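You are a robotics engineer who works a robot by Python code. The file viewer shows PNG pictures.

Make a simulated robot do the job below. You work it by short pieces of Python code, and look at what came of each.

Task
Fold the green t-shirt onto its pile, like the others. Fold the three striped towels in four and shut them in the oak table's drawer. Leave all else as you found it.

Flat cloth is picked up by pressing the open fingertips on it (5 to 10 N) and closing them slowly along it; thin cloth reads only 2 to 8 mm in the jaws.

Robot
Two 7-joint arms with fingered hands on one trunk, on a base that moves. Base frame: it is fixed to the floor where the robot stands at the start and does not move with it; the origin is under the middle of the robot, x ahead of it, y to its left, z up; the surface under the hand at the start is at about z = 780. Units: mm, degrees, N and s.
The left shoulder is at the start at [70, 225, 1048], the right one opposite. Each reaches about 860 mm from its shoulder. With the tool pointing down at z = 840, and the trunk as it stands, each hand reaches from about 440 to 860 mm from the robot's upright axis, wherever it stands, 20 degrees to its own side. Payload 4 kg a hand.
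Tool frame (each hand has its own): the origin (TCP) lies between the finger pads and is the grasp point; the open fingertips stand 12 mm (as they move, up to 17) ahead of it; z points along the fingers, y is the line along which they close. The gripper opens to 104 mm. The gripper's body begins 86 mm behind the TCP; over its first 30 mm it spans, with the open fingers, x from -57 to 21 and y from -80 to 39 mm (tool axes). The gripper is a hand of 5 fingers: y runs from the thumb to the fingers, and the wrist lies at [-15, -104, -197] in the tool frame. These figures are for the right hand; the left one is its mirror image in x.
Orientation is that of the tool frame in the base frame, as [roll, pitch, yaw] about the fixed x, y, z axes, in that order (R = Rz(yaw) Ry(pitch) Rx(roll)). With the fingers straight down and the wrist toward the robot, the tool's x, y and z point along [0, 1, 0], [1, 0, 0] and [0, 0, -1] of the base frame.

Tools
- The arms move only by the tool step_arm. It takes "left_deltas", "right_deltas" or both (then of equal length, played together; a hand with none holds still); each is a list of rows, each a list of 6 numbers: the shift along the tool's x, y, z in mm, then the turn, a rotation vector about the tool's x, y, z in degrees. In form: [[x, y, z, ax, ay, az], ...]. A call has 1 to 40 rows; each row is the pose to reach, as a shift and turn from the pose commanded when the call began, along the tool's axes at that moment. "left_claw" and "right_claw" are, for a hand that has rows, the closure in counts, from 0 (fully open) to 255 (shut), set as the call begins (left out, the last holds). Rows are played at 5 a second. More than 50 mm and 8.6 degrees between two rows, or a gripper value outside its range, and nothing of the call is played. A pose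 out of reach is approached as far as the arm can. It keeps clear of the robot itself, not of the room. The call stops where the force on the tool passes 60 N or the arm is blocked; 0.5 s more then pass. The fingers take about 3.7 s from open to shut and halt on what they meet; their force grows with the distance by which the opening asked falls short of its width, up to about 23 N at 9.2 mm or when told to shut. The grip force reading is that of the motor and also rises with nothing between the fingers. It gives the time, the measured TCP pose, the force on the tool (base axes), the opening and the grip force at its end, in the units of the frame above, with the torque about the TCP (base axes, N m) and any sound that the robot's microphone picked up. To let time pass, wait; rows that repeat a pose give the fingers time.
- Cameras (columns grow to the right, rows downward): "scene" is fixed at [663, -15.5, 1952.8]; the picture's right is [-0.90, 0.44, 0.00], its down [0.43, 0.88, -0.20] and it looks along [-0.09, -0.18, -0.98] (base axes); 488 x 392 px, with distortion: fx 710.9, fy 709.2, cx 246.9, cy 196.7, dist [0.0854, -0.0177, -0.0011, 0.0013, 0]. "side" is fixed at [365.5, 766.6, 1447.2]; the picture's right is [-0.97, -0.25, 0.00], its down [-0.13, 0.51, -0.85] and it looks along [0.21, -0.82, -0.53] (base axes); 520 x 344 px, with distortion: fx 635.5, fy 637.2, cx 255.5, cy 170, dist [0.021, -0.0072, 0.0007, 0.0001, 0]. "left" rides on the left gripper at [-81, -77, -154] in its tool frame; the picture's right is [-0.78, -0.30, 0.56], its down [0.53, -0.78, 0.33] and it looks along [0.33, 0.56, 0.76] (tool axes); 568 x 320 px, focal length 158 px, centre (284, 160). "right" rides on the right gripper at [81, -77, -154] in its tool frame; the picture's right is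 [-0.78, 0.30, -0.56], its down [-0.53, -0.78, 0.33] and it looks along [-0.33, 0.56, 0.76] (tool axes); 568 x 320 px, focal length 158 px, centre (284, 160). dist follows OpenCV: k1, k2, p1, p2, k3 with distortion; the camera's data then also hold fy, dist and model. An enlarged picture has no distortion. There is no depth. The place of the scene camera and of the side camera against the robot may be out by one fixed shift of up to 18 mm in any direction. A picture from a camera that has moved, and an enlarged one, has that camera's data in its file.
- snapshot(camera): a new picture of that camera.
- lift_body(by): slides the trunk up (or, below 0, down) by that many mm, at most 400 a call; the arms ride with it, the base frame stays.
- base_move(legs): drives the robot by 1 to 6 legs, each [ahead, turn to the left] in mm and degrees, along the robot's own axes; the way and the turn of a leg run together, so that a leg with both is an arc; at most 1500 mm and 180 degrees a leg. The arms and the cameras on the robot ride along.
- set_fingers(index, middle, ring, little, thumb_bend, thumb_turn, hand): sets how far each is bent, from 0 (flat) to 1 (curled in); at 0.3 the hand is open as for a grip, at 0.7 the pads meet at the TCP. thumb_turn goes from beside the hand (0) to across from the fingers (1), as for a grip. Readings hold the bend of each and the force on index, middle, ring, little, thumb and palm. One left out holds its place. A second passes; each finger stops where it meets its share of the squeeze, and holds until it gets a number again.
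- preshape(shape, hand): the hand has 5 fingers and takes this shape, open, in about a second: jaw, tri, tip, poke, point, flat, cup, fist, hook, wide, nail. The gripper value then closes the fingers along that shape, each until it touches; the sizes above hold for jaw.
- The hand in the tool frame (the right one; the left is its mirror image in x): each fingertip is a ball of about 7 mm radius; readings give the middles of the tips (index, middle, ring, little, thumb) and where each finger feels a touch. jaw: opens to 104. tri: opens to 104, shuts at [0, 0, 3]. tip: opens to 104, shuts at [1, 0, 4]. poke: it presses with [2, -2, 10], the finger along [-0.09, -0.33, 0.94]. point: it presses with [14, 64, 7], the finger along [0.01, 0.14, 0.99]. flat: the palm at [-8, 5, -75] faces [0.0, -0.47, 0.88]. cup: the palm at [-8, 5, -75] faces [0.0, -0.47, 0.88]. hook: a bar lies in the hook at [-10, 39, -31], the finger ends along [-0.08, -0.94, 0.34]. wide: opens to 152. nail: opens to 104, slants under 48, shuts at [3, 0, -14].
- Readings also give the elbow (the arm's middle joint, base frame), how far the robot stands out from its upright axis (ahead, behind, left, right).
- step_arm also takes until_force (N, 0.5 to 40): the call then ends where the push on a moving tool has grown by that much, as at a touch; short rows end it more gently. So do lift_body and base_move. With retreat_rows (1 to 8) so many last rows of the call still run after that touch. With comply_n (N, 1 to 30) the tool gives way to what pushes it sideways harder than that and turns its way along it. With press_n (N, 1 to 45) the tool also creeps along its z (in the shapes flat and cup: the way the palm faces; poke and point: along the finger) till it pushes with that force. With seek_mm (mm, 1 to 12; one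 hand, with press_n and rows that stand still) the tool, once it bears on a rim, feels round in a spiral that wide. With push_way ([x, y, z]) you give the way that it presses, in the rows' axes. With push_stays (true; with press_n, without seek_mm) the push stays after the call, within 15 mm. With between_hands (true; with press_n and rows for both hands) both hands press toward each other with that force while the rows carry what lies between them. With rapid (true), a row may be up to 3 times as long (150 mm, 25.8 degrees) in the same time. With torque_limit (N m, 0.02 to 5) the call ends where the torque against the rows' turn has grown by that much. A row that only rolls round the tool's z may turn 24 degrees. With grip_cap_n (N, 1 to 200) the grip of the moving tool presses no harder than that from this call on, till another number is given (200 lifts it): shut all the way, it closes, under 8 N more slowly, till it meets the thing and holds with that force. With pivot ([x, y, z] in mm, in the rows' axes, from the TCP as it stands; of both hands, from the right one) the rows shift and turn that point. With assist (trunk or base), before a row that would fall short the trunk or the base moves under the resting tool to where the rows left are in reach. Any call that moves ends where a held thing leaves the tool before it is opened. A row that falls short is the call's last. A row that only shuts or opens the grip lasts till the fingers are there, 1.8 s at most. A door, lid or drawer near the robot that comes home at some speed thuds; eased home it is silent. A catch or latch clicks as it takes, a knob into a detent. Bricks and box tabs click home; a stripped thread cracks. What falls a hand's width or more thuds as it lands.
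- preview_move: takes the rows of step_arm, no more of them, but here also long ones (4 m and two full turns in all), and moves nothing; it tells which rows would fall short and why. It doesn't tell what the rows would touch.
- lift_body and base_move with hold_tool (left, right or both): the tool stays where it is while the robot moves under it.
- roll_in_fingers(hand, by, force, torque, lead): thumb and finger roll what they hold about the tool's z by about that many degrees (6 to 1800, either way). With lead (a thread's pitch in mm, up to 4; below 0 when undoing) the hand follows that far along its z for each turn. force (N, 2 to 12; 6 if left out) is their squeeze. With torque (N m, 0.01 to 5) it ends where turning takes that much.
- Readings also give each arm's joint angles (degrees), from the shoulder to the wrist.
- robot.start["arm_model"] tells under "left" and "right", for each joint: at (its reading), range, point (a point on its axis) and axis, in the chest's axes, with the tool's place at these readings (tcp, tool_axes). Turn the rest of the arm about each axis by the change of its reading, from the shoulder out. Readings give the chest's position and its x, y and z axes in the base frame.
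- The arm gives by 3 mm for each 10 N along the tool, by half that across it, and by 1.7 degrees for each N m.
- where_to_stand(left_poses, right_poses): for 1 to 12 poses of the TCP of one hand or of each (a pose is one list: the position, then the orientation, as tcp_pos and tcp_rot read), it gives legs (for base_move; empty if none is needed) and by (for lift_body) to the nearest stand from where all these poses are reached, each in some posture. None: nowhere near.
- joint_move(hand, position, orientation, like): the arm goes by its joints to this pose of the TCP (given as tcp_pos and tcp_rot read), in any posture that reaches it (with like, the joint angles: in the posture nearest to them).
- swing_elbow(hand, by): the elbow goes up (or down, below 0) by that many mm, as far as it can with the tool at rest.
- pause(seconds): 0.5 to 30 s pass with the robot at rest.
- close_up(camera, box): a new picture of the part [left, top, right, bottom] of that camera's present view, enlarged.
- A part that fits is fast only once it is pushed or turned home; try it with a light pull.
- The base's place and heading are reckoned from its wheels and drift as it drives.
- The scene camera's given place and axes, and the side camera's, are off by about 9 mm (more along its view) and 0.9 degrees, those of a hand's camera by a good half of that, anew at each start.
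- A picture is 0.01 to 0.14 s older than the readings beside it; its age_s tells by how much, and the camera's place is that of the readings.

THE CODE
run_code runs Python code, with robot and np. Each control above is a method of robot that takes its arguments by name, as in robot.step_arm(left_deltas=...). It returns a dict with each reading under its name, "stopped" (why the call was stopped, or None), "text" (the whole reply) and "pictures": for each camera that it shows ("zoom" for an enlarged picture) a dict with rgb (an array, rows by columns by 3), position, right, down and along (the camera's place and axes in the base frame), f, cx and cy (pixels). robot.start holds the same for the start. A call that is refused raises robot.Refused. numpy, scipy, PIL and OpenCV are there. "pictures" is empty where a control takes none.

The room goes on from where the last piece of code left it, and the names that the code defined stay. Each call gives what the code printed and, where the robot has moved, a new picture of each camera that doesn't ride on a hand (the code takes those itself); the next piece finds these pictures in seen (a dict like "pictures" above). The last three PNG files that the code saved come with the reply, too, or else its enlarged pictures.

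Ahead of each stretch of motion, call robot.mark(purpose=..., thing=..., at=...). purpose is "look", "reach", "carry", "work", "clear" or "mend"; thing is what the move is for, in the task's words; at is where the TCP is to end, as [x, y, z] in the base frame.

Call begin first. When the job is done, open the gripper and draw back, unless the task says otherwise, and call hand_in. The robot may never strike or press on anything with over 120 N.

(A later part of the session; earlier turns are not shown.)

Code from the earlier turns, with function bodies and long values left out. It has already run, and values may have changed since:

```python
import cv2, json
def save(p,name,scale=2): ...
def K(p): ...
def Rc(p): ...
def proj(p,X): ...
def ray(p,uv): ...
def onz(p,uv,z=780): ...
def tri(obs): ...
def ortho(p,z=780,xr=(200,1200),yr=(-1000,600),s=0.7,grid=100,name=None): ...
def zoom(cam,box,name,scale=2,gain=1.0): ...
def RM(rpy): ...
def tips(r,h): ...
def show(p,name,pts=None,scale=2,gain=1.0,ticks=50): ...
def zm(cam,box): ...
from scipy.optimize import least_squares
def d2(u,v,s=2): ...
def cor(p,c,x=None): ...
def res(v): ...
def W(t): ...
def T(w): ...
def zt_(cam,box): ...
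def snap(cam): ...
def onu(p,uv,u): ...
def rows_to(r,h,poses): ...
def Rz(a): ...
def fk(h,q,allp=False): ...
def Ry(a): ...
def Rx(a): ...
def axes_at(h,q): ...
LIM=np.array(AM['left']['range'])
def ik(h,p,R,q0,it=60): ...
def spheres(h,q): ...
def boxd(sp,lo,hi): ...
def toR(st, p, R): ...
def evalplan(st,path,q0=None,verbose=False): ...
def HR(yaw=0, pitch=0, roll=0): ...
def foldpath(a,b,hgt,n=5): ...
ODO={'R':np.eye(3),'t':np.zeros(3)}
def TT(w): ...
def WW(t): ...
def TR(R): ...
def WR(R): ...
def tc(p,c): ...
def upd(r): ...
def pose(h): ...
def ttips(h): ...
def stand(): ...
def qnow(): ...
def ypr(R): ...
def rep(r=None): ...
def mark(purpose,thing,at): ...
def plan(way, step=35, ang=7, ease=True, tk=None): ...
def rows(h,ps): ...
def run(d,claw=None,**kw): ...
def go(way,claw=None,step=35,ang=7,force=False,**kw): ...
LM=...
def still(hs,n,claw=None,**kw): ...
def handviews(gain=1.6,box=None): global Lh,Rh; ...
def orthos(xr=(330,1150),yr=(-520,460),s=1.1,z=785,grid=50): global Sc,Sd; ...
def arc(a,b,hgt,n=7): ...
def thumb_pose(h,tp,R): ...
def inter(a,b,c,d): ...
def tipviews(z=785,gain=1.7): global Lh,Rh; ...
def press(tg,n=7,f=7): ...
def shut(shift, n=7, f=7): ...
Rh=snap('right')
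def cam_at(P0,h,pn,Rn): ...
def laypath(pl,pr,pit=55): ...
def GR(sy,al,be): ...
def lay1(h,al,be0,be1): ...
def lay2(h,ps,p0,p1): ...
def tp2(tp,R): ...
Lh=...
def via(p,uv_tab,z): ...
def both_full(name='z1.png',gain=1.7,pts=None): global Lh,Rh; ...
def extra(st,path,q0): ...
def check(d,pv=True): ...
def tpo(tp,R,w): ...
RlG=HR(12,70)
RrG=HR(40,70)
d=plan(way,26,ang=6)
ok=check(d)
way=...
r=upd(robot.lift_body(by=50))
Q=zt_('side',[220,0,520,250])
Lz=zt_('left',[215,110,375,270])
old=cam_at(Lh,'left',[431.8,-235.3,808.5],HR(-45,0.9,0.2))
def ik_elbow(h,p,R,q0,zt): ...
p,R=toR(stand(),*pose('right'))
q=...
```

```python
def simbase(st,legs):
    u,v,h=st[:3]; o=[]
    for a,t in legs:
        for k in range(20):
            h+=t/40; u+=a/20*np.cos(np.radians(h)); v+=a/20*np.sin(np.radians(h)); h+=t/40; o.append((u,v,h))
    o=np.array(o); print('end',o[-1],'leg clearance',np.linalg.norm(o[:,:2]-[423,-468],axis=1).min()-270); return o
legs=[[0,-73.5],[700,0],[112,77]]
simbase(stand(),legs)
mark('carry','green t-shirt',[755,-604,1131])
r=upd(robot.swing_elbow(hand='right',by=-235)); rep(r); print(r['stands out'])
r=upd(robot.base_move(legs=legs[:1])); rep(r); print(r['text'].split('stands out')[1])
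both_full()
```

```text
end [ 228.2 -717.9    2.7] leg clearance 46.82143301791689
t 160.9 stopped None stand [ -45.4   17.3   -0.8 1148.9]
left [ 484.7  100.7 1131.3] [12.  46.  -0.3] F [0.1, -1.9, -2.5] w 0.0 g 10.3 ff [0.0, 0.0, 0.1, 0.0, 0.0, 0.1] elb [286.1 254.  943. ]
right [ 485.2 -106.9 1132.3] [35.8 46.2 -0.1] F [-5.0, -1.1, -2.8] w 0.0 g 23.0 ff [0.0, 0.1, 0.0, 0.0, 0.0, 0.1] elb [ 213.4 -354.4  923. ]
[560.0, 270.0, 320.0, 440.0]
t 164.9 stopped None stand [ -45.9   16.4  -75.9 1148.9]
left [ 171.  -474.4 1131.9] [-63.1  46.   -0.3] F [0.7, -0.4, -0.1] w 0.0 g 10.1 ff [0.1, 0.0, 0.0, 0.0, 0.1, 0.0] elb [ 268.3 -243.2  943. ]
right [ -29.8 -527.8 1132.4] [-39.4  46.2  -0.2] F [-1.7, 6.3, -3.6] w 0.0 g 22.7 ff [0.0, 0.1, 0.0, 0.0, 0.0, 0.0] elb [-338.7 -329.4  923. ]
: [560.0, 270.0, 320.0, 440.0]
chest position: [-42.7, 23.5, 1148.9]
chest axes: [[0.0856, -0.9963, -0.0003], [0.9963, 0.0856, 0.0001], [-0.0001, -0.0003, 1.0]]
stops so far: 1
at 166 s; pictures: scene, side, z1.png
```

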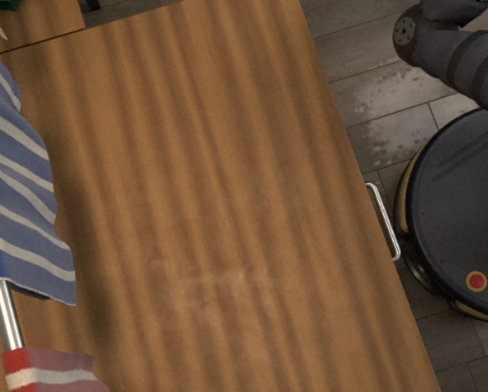

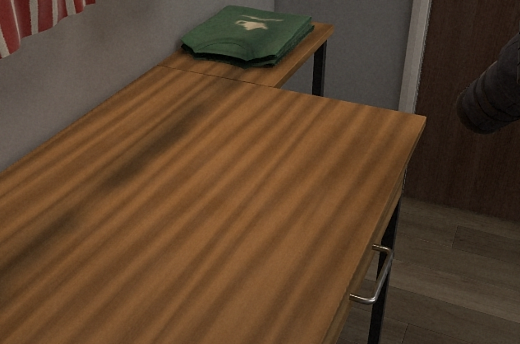

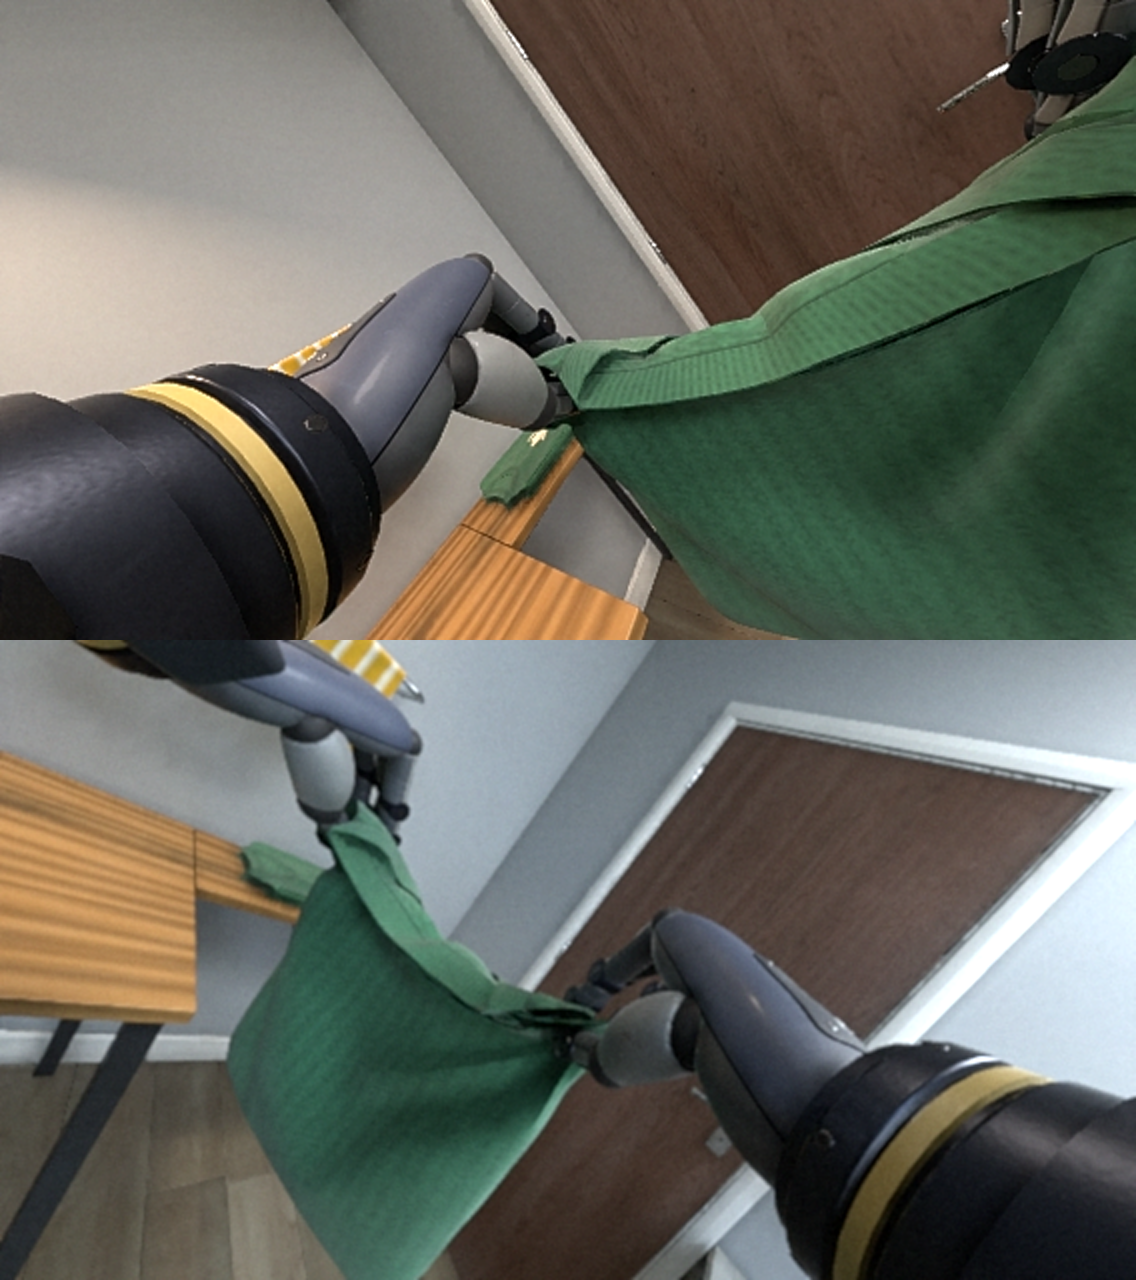

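```python
for n,p,uv,ref in [('tFR',Rh,(195,1003-640),(403.6,-481)),('junF',Rh,(196,889-640),(768,-481)),('junB',Rh,(196,829-640),(1088.7,-477)),('tFR L',Lh,(641,607),(403.6,-481)),('junF L',Lh,(513,546),(768,-481)),('junB L',Lh,(461,524),(1088.7,-477))]:
    print(n,onz(p,d2(*uv),781)[:2],ref)
legs=[[645,0],[185,79]]
o=simbase(stand(),legs)
for rel in ([560,-125],[560,85]):
    P_=np.array([o[:,0]+rel[0]*np.cos(np.radians(o[:,2]))-rel[1]*np.sin(np.radians(o[:,2])),o[:,1]+rel[0]*np.sin(np.radians(o[:,2]))+rel[1]*np.cos(np.radians(o[:,2]))]).T; print(P_[P_[:,1].argmin()],P_[-1])
```

```text
tFR [ 404.9 -495.1] (403.6, -481)
junF [ 750.8 -505.5] (768, -481)
junB [1087.7 -514.7] (1088.7, -477)
tFR L [ 384.9 -500.7] (403.6, -481)
junF L [ 747.4 -515.8] (768, -481)
junB L [1069.4 -522.9] (1088.7, -477)
end [ 248.8 -710.5    3.1] leg clearance 28.559932451884038
[  253.6 -1193.4] [ 814.7 -804.9]
[  330.3 -1131.5] [ 803.3 -595.2]
at 166 s; pictures: none, as the robot has not moved
```

```python
def fit_odo(obs,sig_t=15,sig_a=2.5,apply=True):
    # obs: (hand picture in present table frame, pixel, true point)
    c=np.array([*stand()[:2],0])
    def M(x): R=Rz(x[2]); return R,c-R@c+np.array([x[0],x[1],0])
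    def f(x):
        R,t=M(x); o=[]
        for p,uv,X in obs:
            pos=R@p['position']+t; v=R@ray(p,uv); d=np.array(X,float)-pos; o+=list((d/np.linalg.norm(d)-v)/0.005)
        return np.r_[o,x[0]/sig_t,x[1]/sig_t,x[2]/sig_a]
    s=least_squares(f,np.zeros(3)); print('odo fix',s.x,'rms',np.sqrt((s.fun[:-3]**2).mean()).round(2))
    if apply:
        R,t=M(s.x); ODO['R']=R@ODO['R']; ODO['t']=R@ODO['t']+t; print('stand',np.array(stand()))
tFR=(402,-481,781);junF=(768,-481,781);junB=(1089,-479,781)
fit_odo([(Rh,d2(195,363),tFR),(Rh,d2(196,249),junF),(Rh,d2(196,189),junB),(Lh,d2(641,607),tFR),(Lh,d2(513,546),junF),(Lh,d2(461,524),junB)])
for legs in ([[0,-1],[670,0],[150,78]],[[670,-2.5],[150,79]],[[680,-2],[140,78]]): simbase(stand(),legs)
```

```text
odo fix [-5.6  1.9  2. ] rms 1.06
stand [ -51.5   18.3  -73.9 1148.9]
end [ 235.2 -710.     3.1] leg clearance 36.3216809676282
end [ 230.7 -712.5    2.6] leg clearance 41.048626753309236
end [ 229.  -716.     2.1] leg clearance 44.900837622516235
at 166 s; pictures: none, as the robot has not moved
```

```python
r=upd(robot.base_move(legs=[[680,-2],[140,78]])); rep(r); print(r['text'].split('stands out')[1])
both_full(pts=LM[[11,12,16]]); Q=zt_('side',[160,0,400,160]); show(Q,'z3.png',np.vstack([ttips('left'),ttips('right')]),gain=2)
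```

```text
t 172.7 stopped None stand [ 227.4 -726.1    1.5 1148.9]
left [ 754.1 -621.7 1132.1] [14.3 46.1 -0.2] F [-0.5, -0.3, -1.2] w 0.0 g 10.0 ff [0.0, 0.1, 0.1, 0.0, 0.1, 0.1] elb [ 549.4 -476.1  943. ]
right [ 762.1 -829.2 1132.6] [37.9 46.2 -0.2] F [-6.6, -0.2, -1.7] w 0.0 g 23.1 ff [0.1, 0.0, 0.0, 0.1, 0.0, 0.0] elb [  500.9 -1087.1   923. ]
: [560.0, 270.0, 320.0, 440.0]
chest position: [86.7, -760.8, 1148.9]
chest axes: [[0.9857, -0.1684, -0.0002], [0.1684, 0.9857, 0.0004], [0.0001, -0.0004, 1.0]]
stops so far: 1
at 173 s; pictures: scene, side, z1.png, z3.png
```

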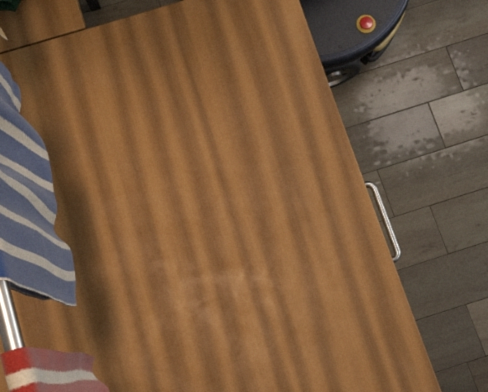

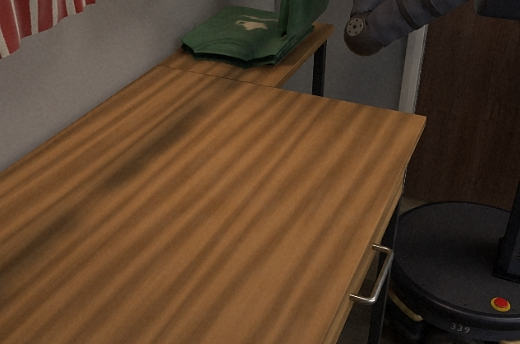

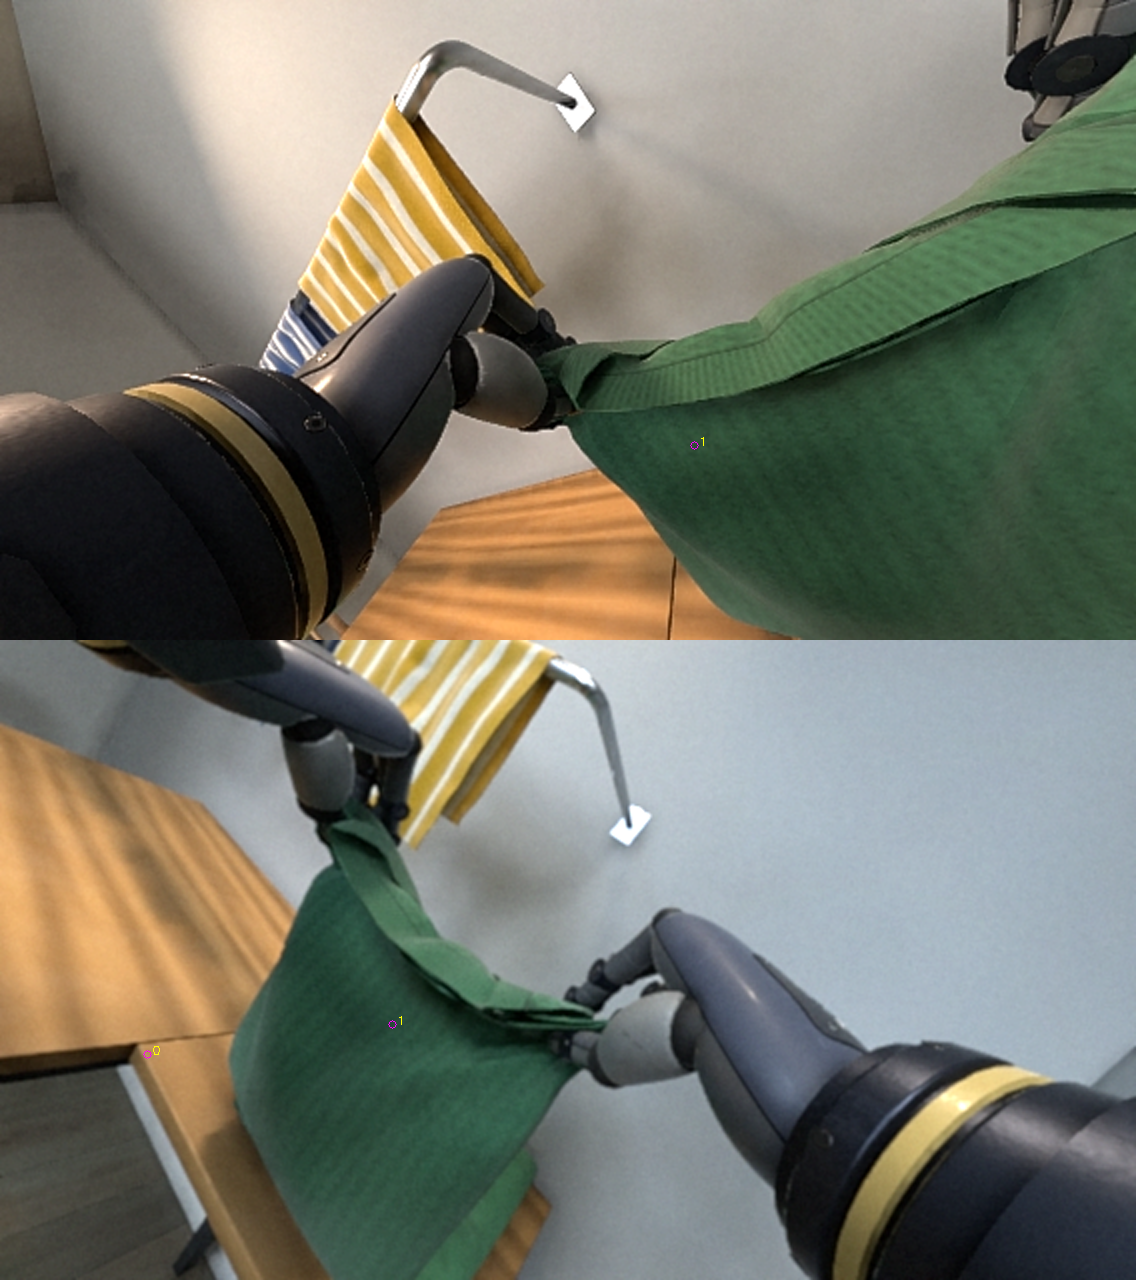

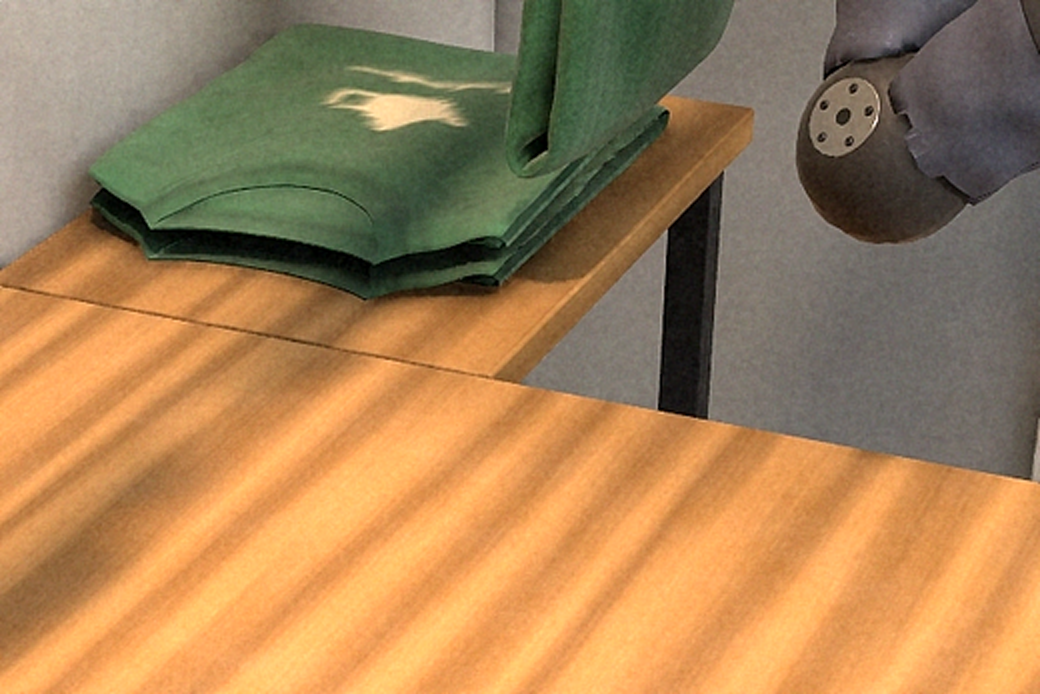

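```python
tBL=(1089,449,781);sFR=(769,-950,781)
fit_odo([(Rh,d2(139,403),junF),(Rh,d2(201,161),tBL),(Rh,d2(551,565),sFR),(Lh,d2(441,510),tBL)])
Lh=snap('left');Rh=snap('right')
print('seam',onz(Lh,d2(676,557),781),onz(Lh,d2(669,637),781),onz(Rh,d2(230,394),781))
print('plate',tri([(Lh,d2(573,103)),(Rh,d2(630,186))]))
print('rail corner',tri([(Lh,d2(448,52)),(Rh,d2(592,50))]))
print('towel top end',tri([(Lh,d2(405,108)),(Rh,d2(553,22))]))
print('back bottom',tri([(Lh,d2(543,288)),(Rh,d2(458,184))]))
print('pile corner',[onz(Rh,d2(538,532),z) for z in (795,820)])
def pair(c,z,sy,pl,pr,pitl,pitr,w=207):
    n=np.array([-np.sin(np.radians(sy)),np.cos(np.radians(sy)),0]); c=np.array([*c,z],float)
    return (c+n*w/2,HR(sy+pl,pitl)),(c-n*w/2,HR(sy+pr,pitr))
seq=[pair((830,-800),1140,-35,25,50,46,46),pair((900,-880),1140,-70,38,66,46,46),pair((935,-905),1130,-90,45,75,46,46),pair((936,-830),1040,-90,45,75,46,46),pair((936,-715),935,-90,45,72,46,46),pair((936,-640),880,-90,45,68,48,48),pair((936,-598),862,-90,45,66,50,50)]
way={'left':[s[0] for s in seq],'right':[s[1] for s in seq]}
d=plan(way,30,ang=6); check(d); evalplan(stand(),{h:d[h][::3]+d[h][-1:] for h in d},qnow(),verbose=True)
```

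```text
odo fix [-155.8   97.7  -11.4] rms 13.05
stand [  71.6 -628.4   -9.9 1148.9]
seam [ 771.4 -499.2  781. ] [ 684.9 -482.7  781. ] [ 726.4 -491.1  781. ]
plate (array([ 934. , -712.2, 1356.7]), [0.7022745957775863, 0.7022745957779659])
rail corner (array([ 681.2, -666.8, 1350.6]), [3.0197687312438575, 3.019768731243704])
towel top end (array([ 692.9, -611.5, 1359.4]), [2.9719744046590764, 2.9719744046590533])
back bottom (array([ 713. , -606.3, 1183.9]), [1.5499795615745107, 1.54997956157504])
pile corner [array([ 911.3, -952.6,  795. ]), array([ 877.8, -944.9,  820. ])]
rows 35 err,jm,aa,body,towel,wall,table [152.2   3.  -62.9  94.4  20.4 123.2  52.3] chimney [869. 870. 878. 900. 902. 895. 884.] Lelbow end [ 476.9 -463.9 1012.8]
['left hand would fall short: row 15, 16, 17, 18, 19, 20, 21, 22, 23, 24, 25, 26, 27, 28, 29, 30, 31, 32, 33, 34, 35 (row 15: the arm is stretched; short by 8.0 mm and 1.0 degrees; no clear posture reaches the last pose from here; it does with the base 200.0 mm ', "right hand would fall short: row 33, 34, 35 (row 33: the arm would meet the robot's body; short by 23.0 mm and 1.0 degrees; no clear posture reaches the last pose from here; it does with the base 100.0 mm ahead and 0.0 to the left and the trunk moved by -150.0"]
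[  0.  12.  81. 125. 163. 190. 103.] {'left': array([  48.,    5.,  -39.,  128.,  -28., -103.,   33.]), 'right': array([ 39.,  26.,  -9., 127.,  47., -69.,   8.])}
[  0.  25.  87. 133.  95. 201. 114.] {'left': array([ 50.,   6., -34., 116., -21., -90.,  35.]), 'right': array([ 44.,  23., -12., 116.,  44., -65.,   4.])}
[  0.  29.  87. 141.  48. 213. 138.] {'left': array([ 55.,   6., -32., 100., -15., -77.,  36.]), 'right': array([ 49.,  20., -15., 105.,  41., -61.,   2.])}
[  0.  26.  89. 151.  48. 223. 176.] {'left': array([ 63.,   3., -32.,  80., -11., -62.,  37.]), 'right': array([ 53.,  18., -16.,  95.,  38., -57.,  -0.])}
[  0.  21.  80. 159.  60. 157. 236.] {'left': array([ 73.,  -2., -33.,  52.,  -3., -42.,  34.]), 'right': array([ 55.,  16., -17.,  90.,  30., -55.,   3.])}
[ 35.   7.  70. 150.  62. 128. 300.] {'left': array([  95.,  -11., -105.,    9.,   86.,   -7.,   21.]), 'right': array([ 56.,  12., -17.,  89.,  14., -57.,  12.])}
[141.   3.   0. 143. 103. 166. 298.] {'left': array([  95.,  -17., -144.,    5.,   70.,    7.,   82.]), 'right': array([ 59.,   4., -19.,  80.,  -8., -57.,  24.])}
[145.   3. -15. 124.  81. 162. 254.] {'left': array([  92.,  -15., -144.,    5.,   68.,   12.,   82.]), 'right': array([ 53.,  -2., -22.,  78., -21., -54.,  33.])}
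[147.   3. -17. 102.  47. 155. 185.] {'left': array([  88.,  -12., -144.,    5.,   65.,   19.,   82.]), 'right': array([ 47.,  -8., -27.,  73., -36., -51.,  45.])}
[155.   3. -16.  89.  44. 155. 130.] {'left': array([  83.,   -8., -144.,    5.,   62.,   25.,   82.]), 'right': array([ 45., -14., -32.,  62., -51., -50.,  61.])}
[142.   3.  -5.  89.  59. 139.  82.] {'left': array([  80.,   -3., -144.,    5.,   68.,   30.,   71.]), 'right': array([ 50., -20., -44.,  43., -59., -55.,  83.])}
[134.   3.  -7. 114.  83. 129.  55.] {'left': array([  78.,    3., -142.,    5.,   69.,   35.,   64.]), 'right': array([ 66., -20., -97.,  32., -17., -67., 108.])}
[133.   3.  -1. 113.  92. 127.  52.] {'left': array([  77.,    4., -140.,    5.,   69.,   36.,   63.]), 'right': array([ 65., -20., -97.,  33., -18., -67., 108.])}
at 173 s; pictures: scene, side
```

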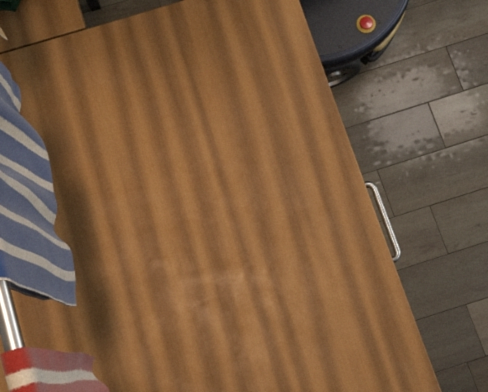

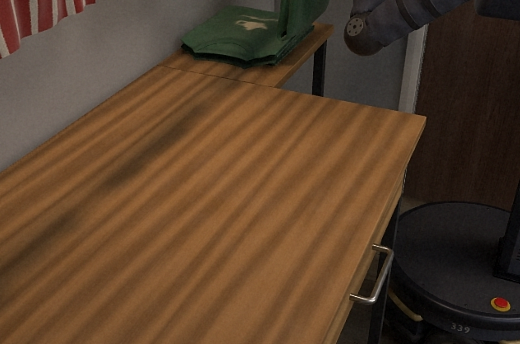

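```python
sBR=(1089,-950,781)
fit_odo([(Rh,d2(139,403),junF),(Rh,d2(201,161),tBL),(Rh,d2(551,565),sBR),(Lh,d2(441,510),tBL)],sig_t=1000,sig_a=100)
Lh=snap('left');Rh=snap('right')
print('seam',onz(Lh,d2(676,557),781),onz(Lh,d2(669,637),781),onz(Rh,d2(230,394),781),'front edge',onz(Rh,d2(250,630),781))
print('plate',tri([(Lh,d2(573,103)),(Rh,d2(630,186))]))
print('rail corner',tri([(Lh,d2(448,52)),(Rh,d2(592,50))]))
print('towel top end',tri([(Lh,d2(405,108)),(Rh,d2(553,22))]))
print('back bottom',tri([(Lh,d2(543,288)),(Rh,d2(458,184))]))
print('pile corner',[onz(Rh,d2(533,518),z) for z in (815,825)])
d=plan(way,30,ang=6); check(d); evalplan(stand(),{h:d[h][::3]+d[h][-1:] for h in d},qnow(),verbose=True)
```

```text
odo fix [ 149.8 -100.3    9.9] rms 0.7
stand [ 221.4 -728.7    0.  1148.9]
seam [ 888.6 -481.2  781. ] [ 800.6 -479.8  781. ] [ 842.9 -480.9  781. ] front edge [ 764.2 -760.   781. ]
plate (array([1085.4, -663. , 1356.7]), [0.7022745957776563, 0.7022745957778452])
rail corner (array([ 828.5, -661.8, 1350.6]), [3.019768731243692, 3.019768731243833])
towel top end (array([ 830.5, -605.3, 1359.4]), [2.971974404659002, 2.9719744046590724])
back bottom (array([ 849.4, -596.8, 1183.9]), [1.549979561574504, 1.5499795615750462])
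pile corner [array([1091.1, -882.4,  815. ]), array([1077. , -882.3,  825. ])]
rows 30 err,jm,aa,body,towel,wall,table [ 37.1   3.  -14.7  65.5  12.3  28.3  41.8] chimney [ 964.  965.  974. 1000.  975.  967.] Lelbow end [ 602.8 -470.9 1043.5]
['left hand would fall short: row 15, 16, 28, 29, 30 (row 15: the arm is stretched; short by 13.0 mm and 4.0 degrees; the last pose is in reach with the trunk moved by -50.0 mm; with assist the robot looks for a place from which the rows are in reach)', "right hand would fall short: row 29, 30 (row 29: the arm would meet the robot's body; short by 8.0 mm and 0.0 degrees; no clear posture reaches the last pose from here; it does with the tool turned by [12.0, 5.0, 8.0] degrees about the base axes; with assist t"]
[  0.  12.  79. 124.  42. 127. 104.] {'left': array([  48.,    4.,  -40.,  129.,  -27., -103.,   33.]), 'right': array([ 37.,  26.,  -8., 132.,  45., -71.,  11.])}
[  0.  10.  87. 129.  37. 130. 113.] {'left': array([ 50.,   5., -35., 118., -15., -88.,  33.]), 'right': array([ 38.,  26.,  -9., 134.,  34., -76.,  17.])}
[  0.   9.  82. 137.  58. 139. 136.] {'left': array([ 55.,   4., -34., 103.,  -3., -72.,  31.]), 'right': array([ 40.,  24., -13., 135.,  21., -81.,  23.])}
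[  0.  10.  68. 146.  61. 122. 175.] {'left': array([ 62.,   1., -36.,  83.,   9., -54.,  26.]), 'right': array([ 41.,  23., -16., 134.,  10., -86.,  26.])}
[  0.  15.  47. 153.  47.  62. 234.] {'left': array([ 76.,  -6., -41.,  51.,  34., -33.,   9.]), 'right': array([ 45.,  20., -22., 129.,  -5., -90.,  30.])}
[  6.   5.  28. 140.  59.  35. 214.] {'left': array([ 88., -18., -35.,   9.,  94., -24., -60.]), 'right': array([ 44.,  13., -31., 122., -22., -91.,  36.])}
[  0.  17.  35. 115.  13.  28. 204.] {'left': array([ 73.,  -6., -37.,  29.,  92., -26., -57.]), 'right': array([ 36.,   7., -41., 115., -36., -86.,  46.])}
[  0.  23.  13.  93.  49.  28. 146.] {'left': array([ 65.,   0., -32.,  33.,  98., -30., -70.]), 'right': array([ 33.,   0., -49., 103., -48., -84.,  56.])}
[  0.  15. -12.  76.  94.  29.  92.] {'left': array([ 62.,   3., -24.,  27., 105., -37., -86.]), 'right': array([ 32.,  -8., -55.,  87., -57., -83.,  67.])}
[  2.   5.   1.  64. 110.  31.  48.] {'left': array([  67.,    3.,   -7.,    7.,  107.,  -47., -108.]), 'right': array([ 34., -18., -59.,  67., -63., -85.,  80.])}
[ 37.   3.  22.  91. 107.  32.  42.] {'left': array([  68.,    5.,    0.,    5.,  105.,  -52., -115.]), 'right': array([ 54., -20., -90.,  54., -30., -99., 100.])}
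at 173 s; pictures: scene, side
```

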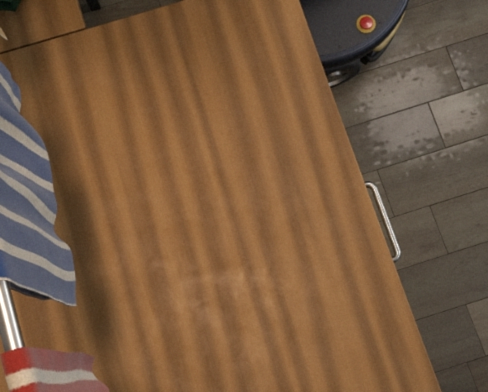

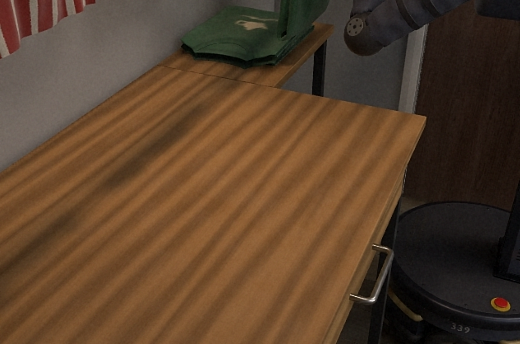

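```python
def preview_at(st,path):
    s0=stand(); a={}
    for h in path:
        ps=[]
        for p,R in path[h]:
            pr,Rr=toR(st,p,R); ps.append((Rz(s0[2])@pr+[s0[0],s0[1],s0[3]],Rz(s0[2])@Rr))
        a[h+'_deltas']=rows(h,ps)
    return [l[:150] for l in robot.preview_move(**a)['text'].split('\n') if 'fingertips' not in l]
def layseq(pl,pr,pitl,pitr):
    return [pair((830,-800),1140,-35,12+(pl-12)*.4,36+(pr-36)*.4,46,46),pair((900,-875),1140,-70,12+(pl-12)*.8,36+(pr-36)*.8,46,46),pair((935,-900),1130,-90,pl,pr,pitl,pitr),pair((936,-830),1040,-90,pl,pr,pitl,pitr),pair((936,-715),935,-90,pl,pr,pitl,pitr),pair((936,-640),880,-90,pl,pr,pitl,pitr),pair((936,-598),860,-90,pl,pr,pitl,pitr)]
out=[]; s0=stand()
for du,dh in [(40,0),(50,0),(50,5),(50,-5),(60,0),(60,5)]:
  for dz in (0,-40):
    for pl,pr in [(35,75),(35,88),(45,75),(45,88)]:
      for pitl,pitr in [(46,46),(46,30),(38,52)]:
        st=(s0[0]+du,s0[1],s0[2]+dh,s0[3]+dz); sq=layseq(pl,pr,pitl,pitr); pa={'left':[s[0] for s in sq],'right':[s[1] for s in sq]}
        e=evalplan(st,pa,qnow())
        if e[0]<2: out.append((du,dh,dz,pl,pr,pitl,pitr,e,st,pa))
out.sort(key=lambda o:-min(o[7][2],40)-min(o[7][1],10))
for o in out[:14]: print(o[:7],o[7],preview_at(o[8],o[9]))
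```

```text
(50, -5, 0, 35, 88, 38, 52) [  0.3   4.9  44.3  59.5 -13.2  23.7  36.8] ['every row is in reach']
(50, -5, 0, 45, 88, 38, 52) [ 0.   4.9 41.8 59.5 -3.3 24.8 36.8] ['every row is in reach']
(50, -5, -40, 45, 88, 38, 52) [ 0.   7.1 35.3 64.9  9.8 24.8 36.8] ['every row is in reach']
(40, 0, 0, 45, 88, 38, 52) [ 0.4  3.1 38.9 63.7 -7.7 24.8 36.8] ['every row is in reach']
(50, -5, -40, 45, 88, 46, 46) [ 0.   7.1 34.9 69.  23.9 28.3 39. ] ['every row is in reach']
(50, -5, 0, 45, 88, 46, 46) [ 0.   4.9 33.7 61.4 14.2 28.3 39. ] ['every row is in reach']
(50, 0, -40, 35, 88, 38, 52) [  0.9   3.5  34.4  70.7 -10.7  23.7  36.8] ['every row is in reach']
(50, -5, -40, 45, 88, 46, 30) [ 0.   7.1 29.3 84.5 23.9 28.3 39. ] ['every row is in reach']
(50, -5, -40, 35, 88, 38, 52) [ 0.2  7.1 27.8 64.9 -1.1 23.7 36.8] ['every row is in reach']
(50, 0, -40, 45, 88, 38, 52) [ 0.2  3.5 30.7 70.7  3.7 24.8 36.8] ['every row is in reach']
(50, -5, 0, 45, 88, 46, 30) [ 0.   4.9 28.6 71.2 14.2 28.3 39. ] ['every row is in reach']
(50, 0, -40, 45, 88, 46, 30) [ 0.1  3.5 29.3 91.  21.5 28.3 39. ] ['every row is in reach']
(40, 0, -40, 45, 88, 38, 52) [ 0.1  5.3 26.7 70.   2.4 24.8 36.8] ['every row is in reach']
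(50, -5, -40, 35, 88, 46, 30) [ 0.1  7.1 23.8 84.5  7.8 26.6 39.5] ['every row is in reach']
at 173 s; pictures: scene, side
```

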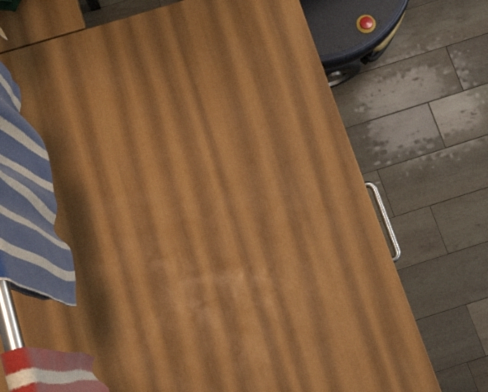

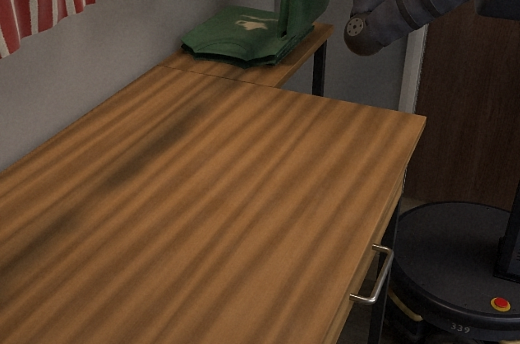

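```python
mark('carry','green t-shirt',[1040,-598,860])
r=upd(robot.base_move(legs=[[54,-5.5]])); rep(r)
sq=layseq(45,88,46,46)[:6]; sq[0]=pair((850,-820),1140,-38,24,56,46,46)
way={'left':[s[0] for s in sq],'right':[s[1] for s in sq]}
r=go(way,step=26,ang=5.5)
both_full(); Q=zt_('side',[150,0,350,110]); show(Q,'z3.png',np.vstack([ttips('left'),ttips('right')]),gain=2)
```

```text
t 174.8 stopped None stand [ 273.3 -730.2   -5.5 1148.9]
left [ 808.9 -691.  1132.9] [ 7.3 46.1 -0.3] F [-1.4, -0.6, -0.5] w 0.0 g 10.4 ff [0.1, 0.0, 0.0, 0.1, 0.1, 0.1] elb [ 624.6 -522.   943. ]
right [ 791.5 -897.7 1133.5] [30.9 46.3 -0.3] F [-6.0, -0.8, -3.0] w 0.0 g 23.4 ff [0.1, 0.0, 0.0, 0.0, 0.0, 0.0] elb [  502.2 -1123.2   924. ]
rows 29 err,jm,aa,body,towel,wall,table [ 0.   6.4 31.9 72.1  7.3 28.3 57. ] chimney [ 998.  995.  999. 1010.  997.  981.  970.  963.] Lelbow end [ 595.5 -409.6  936.2]
['every row is in reach']
t 181.7 stopped None stand [ 275.  -730.6   -5.5 1149. ]
left [1040.6 -640.1  878.9] [-45.2  46.    0. ] F [-0.8, -0.8, -0.9] w 0.0 g 10.5 ff [0.1, 0.0, 0.0, 0.0, 0.0, 0.1] elb [ 598.8 -400.6  943. ]
right [ 833.6 -640.1  878.5] [-2.1 45.9  0. ] F [-5.4, -0.7, -0.5] w 0.0 g 23.2 ff [0.1, 0.0, 0.0, 0.0, 0.0, 0.0] elb [ 520.  -936.5  885. ]
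at 185 s; pictures: scene, side, z1.png, z3.png
```

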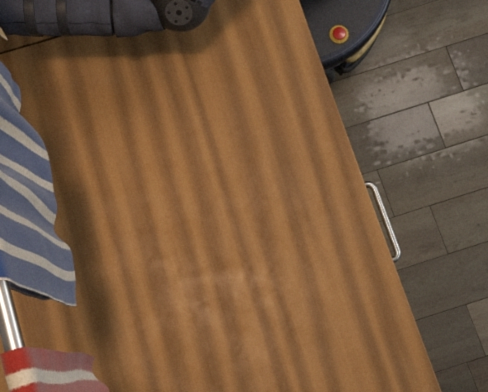

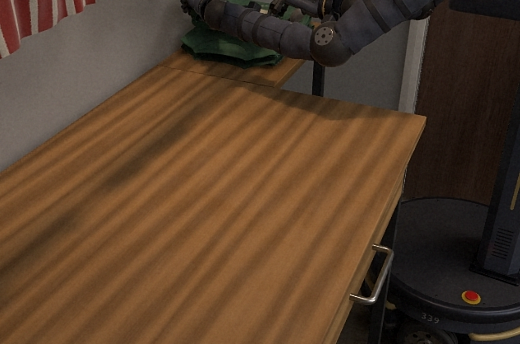

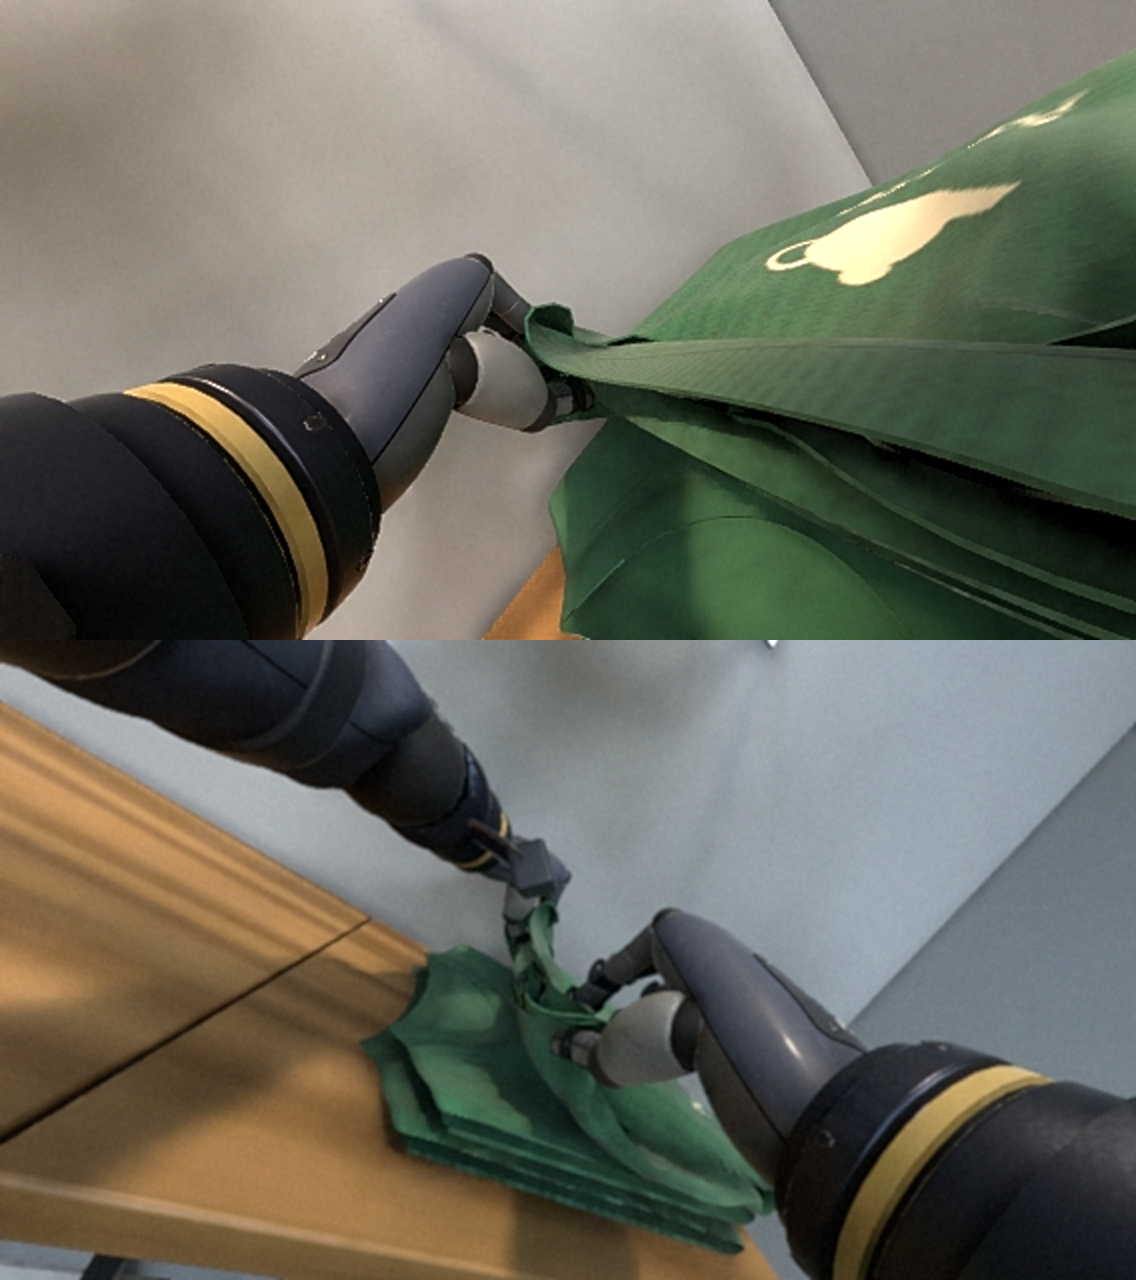

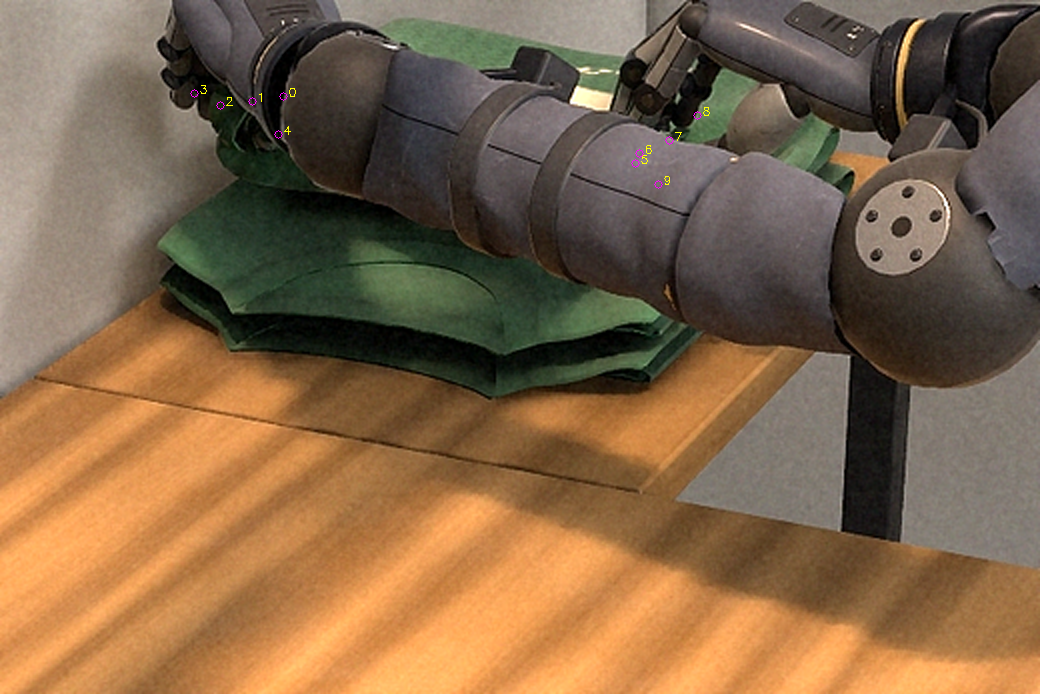

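```python
print('far shoulder',tri([(Lh,d2(549,500)),(Rh,d2(466,305)),(Q,d2(157,246))]))
print('far collar',tri([(Lh,d2(563,630)),(Rh,d2(430,313)),(Q,d2(232,314))]))
print('near collar',tri([(Rh,d2(392,388)),(Q,d2(498,355))]))
print('near shoulder',tri([(Rh,d2(444,478)),(Q,d2(660,323))]))
print('seam',onz(Rh,d2(371,278),781),onz(Rh,d2(5,500),781))
Ra=zt_('right',[200,180,420,320]); show(Ra,'z1.png',gain=2)
for z in (815,830,845): print(z,'pile fold corner',onz(Rh,d2(752,578),z),'mine',onz(Rh,d2(772,562),z),'my side',onz(Rh,d2(640,545),z))
```

```text
far shoulder (array([1083.2, -587.9,  813. ]), [0.7559314790197589, 1.4427699613492257, 1.6043183632511337])
far collar (array([1021.7, -554.8,  799.9]), [1.1399176449223334, 3.6272441754134315, 2.6027545190655954])
near collar (array([ 877.4, -560.7,  798. ]), [0.186634016795861, 0.18663401679611127])
near shoulder (array([ 809.1, -602.9,  809.7]), [1.026285345403886, 1.0262853454036407])
seam [1086.1 -480.9  781. ] [ 774.7 -485.9  781. ]
815 pile fold corner [ 818.3 -892.   815. ] mine [ 852.2 -976.4  815. ] my side [ 807.1 -742.5  815. ]
830 pile fold corner [ 799.4 -848.1  830. ] mine [ 829.  -921.7  830. ] my side [ 789.7 -717.8  830. ]
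845 pile fold corner [ 780.6 -804.2  845. ] mine [ 805.8 -867.   845. ] my side [ 772.2 -693.2  845. ]
at 189 s; pictures: z1.png
```

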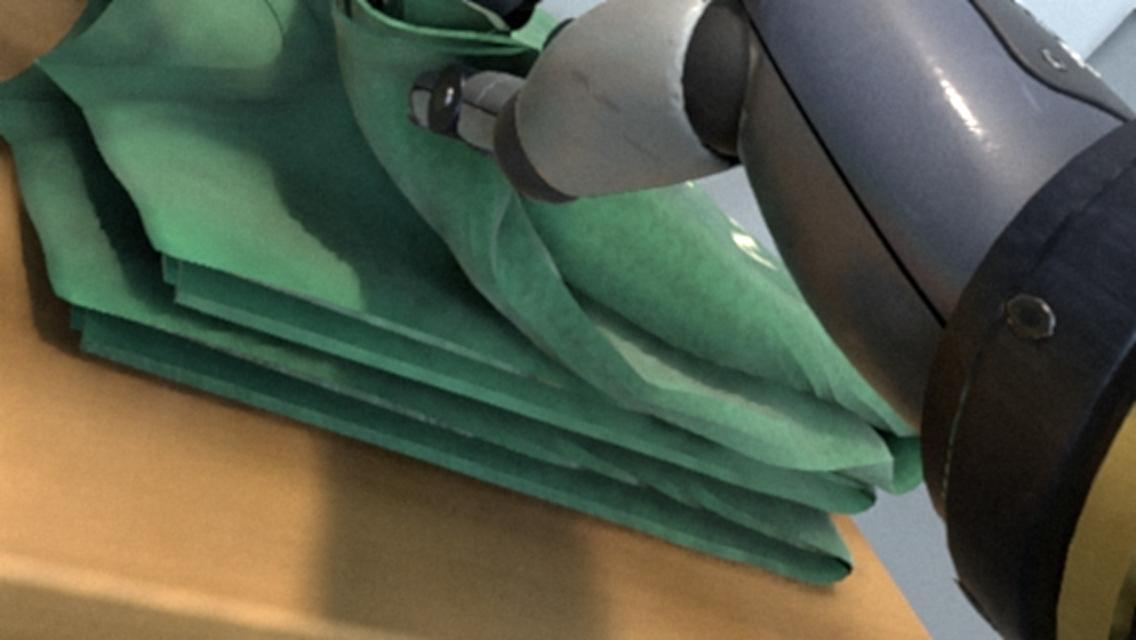

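```python
s1=pair((939,-620),841,-90,45,88,46,46)
r=go({'left':[s1[0]],'right':[s1[1]]},step=14)
Ra=snap('right'); show(Ra,'z1.png',gain=2)
mark('clear','green t-shirt',[960,-470,900])
pl,RL=pose('left');pr,RR=pose('right')
d={'left':[(pl+RL[:,1]*a,RL) for a in (2,5,8,11,13,13)],'right':[(pr+RR[:,1]*a,RR) for a in (2,5,8,11,13,13)]}
r=run(d,claw=175); rep(r)
pl,_=pose('left');pr,_=pose('right')
r=go({'left':[(pl+[-22,45,0],RL),(pl+[-55,100,12],RL),(pl+[-150,170,70],HR(-40,46))],'right':[(pr+[-40,10,0],RR),(pr+[-75,0,10],RR),(pr+[-130,-70,90],HR(0,40))]},step=22)
both_full('z2.png'); Q=zt_('side',[160,0,350,100]); show(Q,'z3.png',gain=2)
```

```text
rows 4 err,jm,aa,body,towel,wall,table [  0.   15.8  35.2  76.8 144.5  25.3  20. ] chimney [960. 963. 965. 968.] Lelbow end [ 594.6 -418.1  929.8]
['every row is in reach']
t 194.5 stopped None stand [ 273.9 -731.1   -5.5 1148.7]
left [1041.5 -621.1  843.8] [-44.8  46.3  -0. ] F [-1.3, -1.5, 3.0] w 0.0 g 17.2 ff [0.0, 0.0, 0.0, 0.0, 1.4, 0.0] elb [ 594.7 -412.4  932. ]
right [ 834.3 -621.   844. ] [-2.1 46.1  0.1] F [-3.2, -4.0, 2.4] w 0.0 g 23.0 ff [0.0, 0.1, 0.0, 0.0, 0.0, 0.0] elb [ 536.6 -926.6  899. ]
t 196.5 stopped None stand [ 274.8 -730.4   -5.5 1148.9]
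left [1048.8 -626.4  851. ] [-44.7  46.   -0. ] F [-0.2, -1.5, 0.5] w 34.4 g 0.0 ff [0.1, 0.1, 0.1, 0.0, 0.1, 0.0] elb [ 600.5 -416.5  938. ]
right [ 844.2 -620.4  851.2] [-1.9 45.8  0.1] F [-6.8, -0.2, -4.1] w 33.6 g 0.1 ff [0.1, 0.0, 0.0, 0.1, 0.1, 0.0] elb [ 561.8 -931.4  923. ]
rows 13 err,jm,aa,body,towel,wall,table [  0.   16.5  38.5  49.1 105.6  25.1  29.5] chimney [961. 937. 905. 868. 830. 795. 768.] Lelbow end [ 439.  -266.4  941.4]
['every row is in reach']
t 200.1 stopped None stand [ 274.6 -730.7   -5.5 1149. ]
left [ 898.6 -456.6  921.4] [-40.2  45.9   0.3] F [1.4, -0.3, -0.6] w 34.2 g 0.1 ff [0.1, 0.1, 0.0, 0.0, 0.0, 0.0] elb [ 440.1 -244.1  972. ]
right [ 713.4 -690.8  940.6] [-0.1 40.1  0.2] F [-5.3, 0.3, -3.4] w 33.6 g 0.1 ff [0.0, 0.0, 0.0, 0.0, 0.0, 0.0] elb [ 550.8 -992.1  912. ]
at 200 s; pictures: scene, side, z1.png, z2.png, z3.png
```

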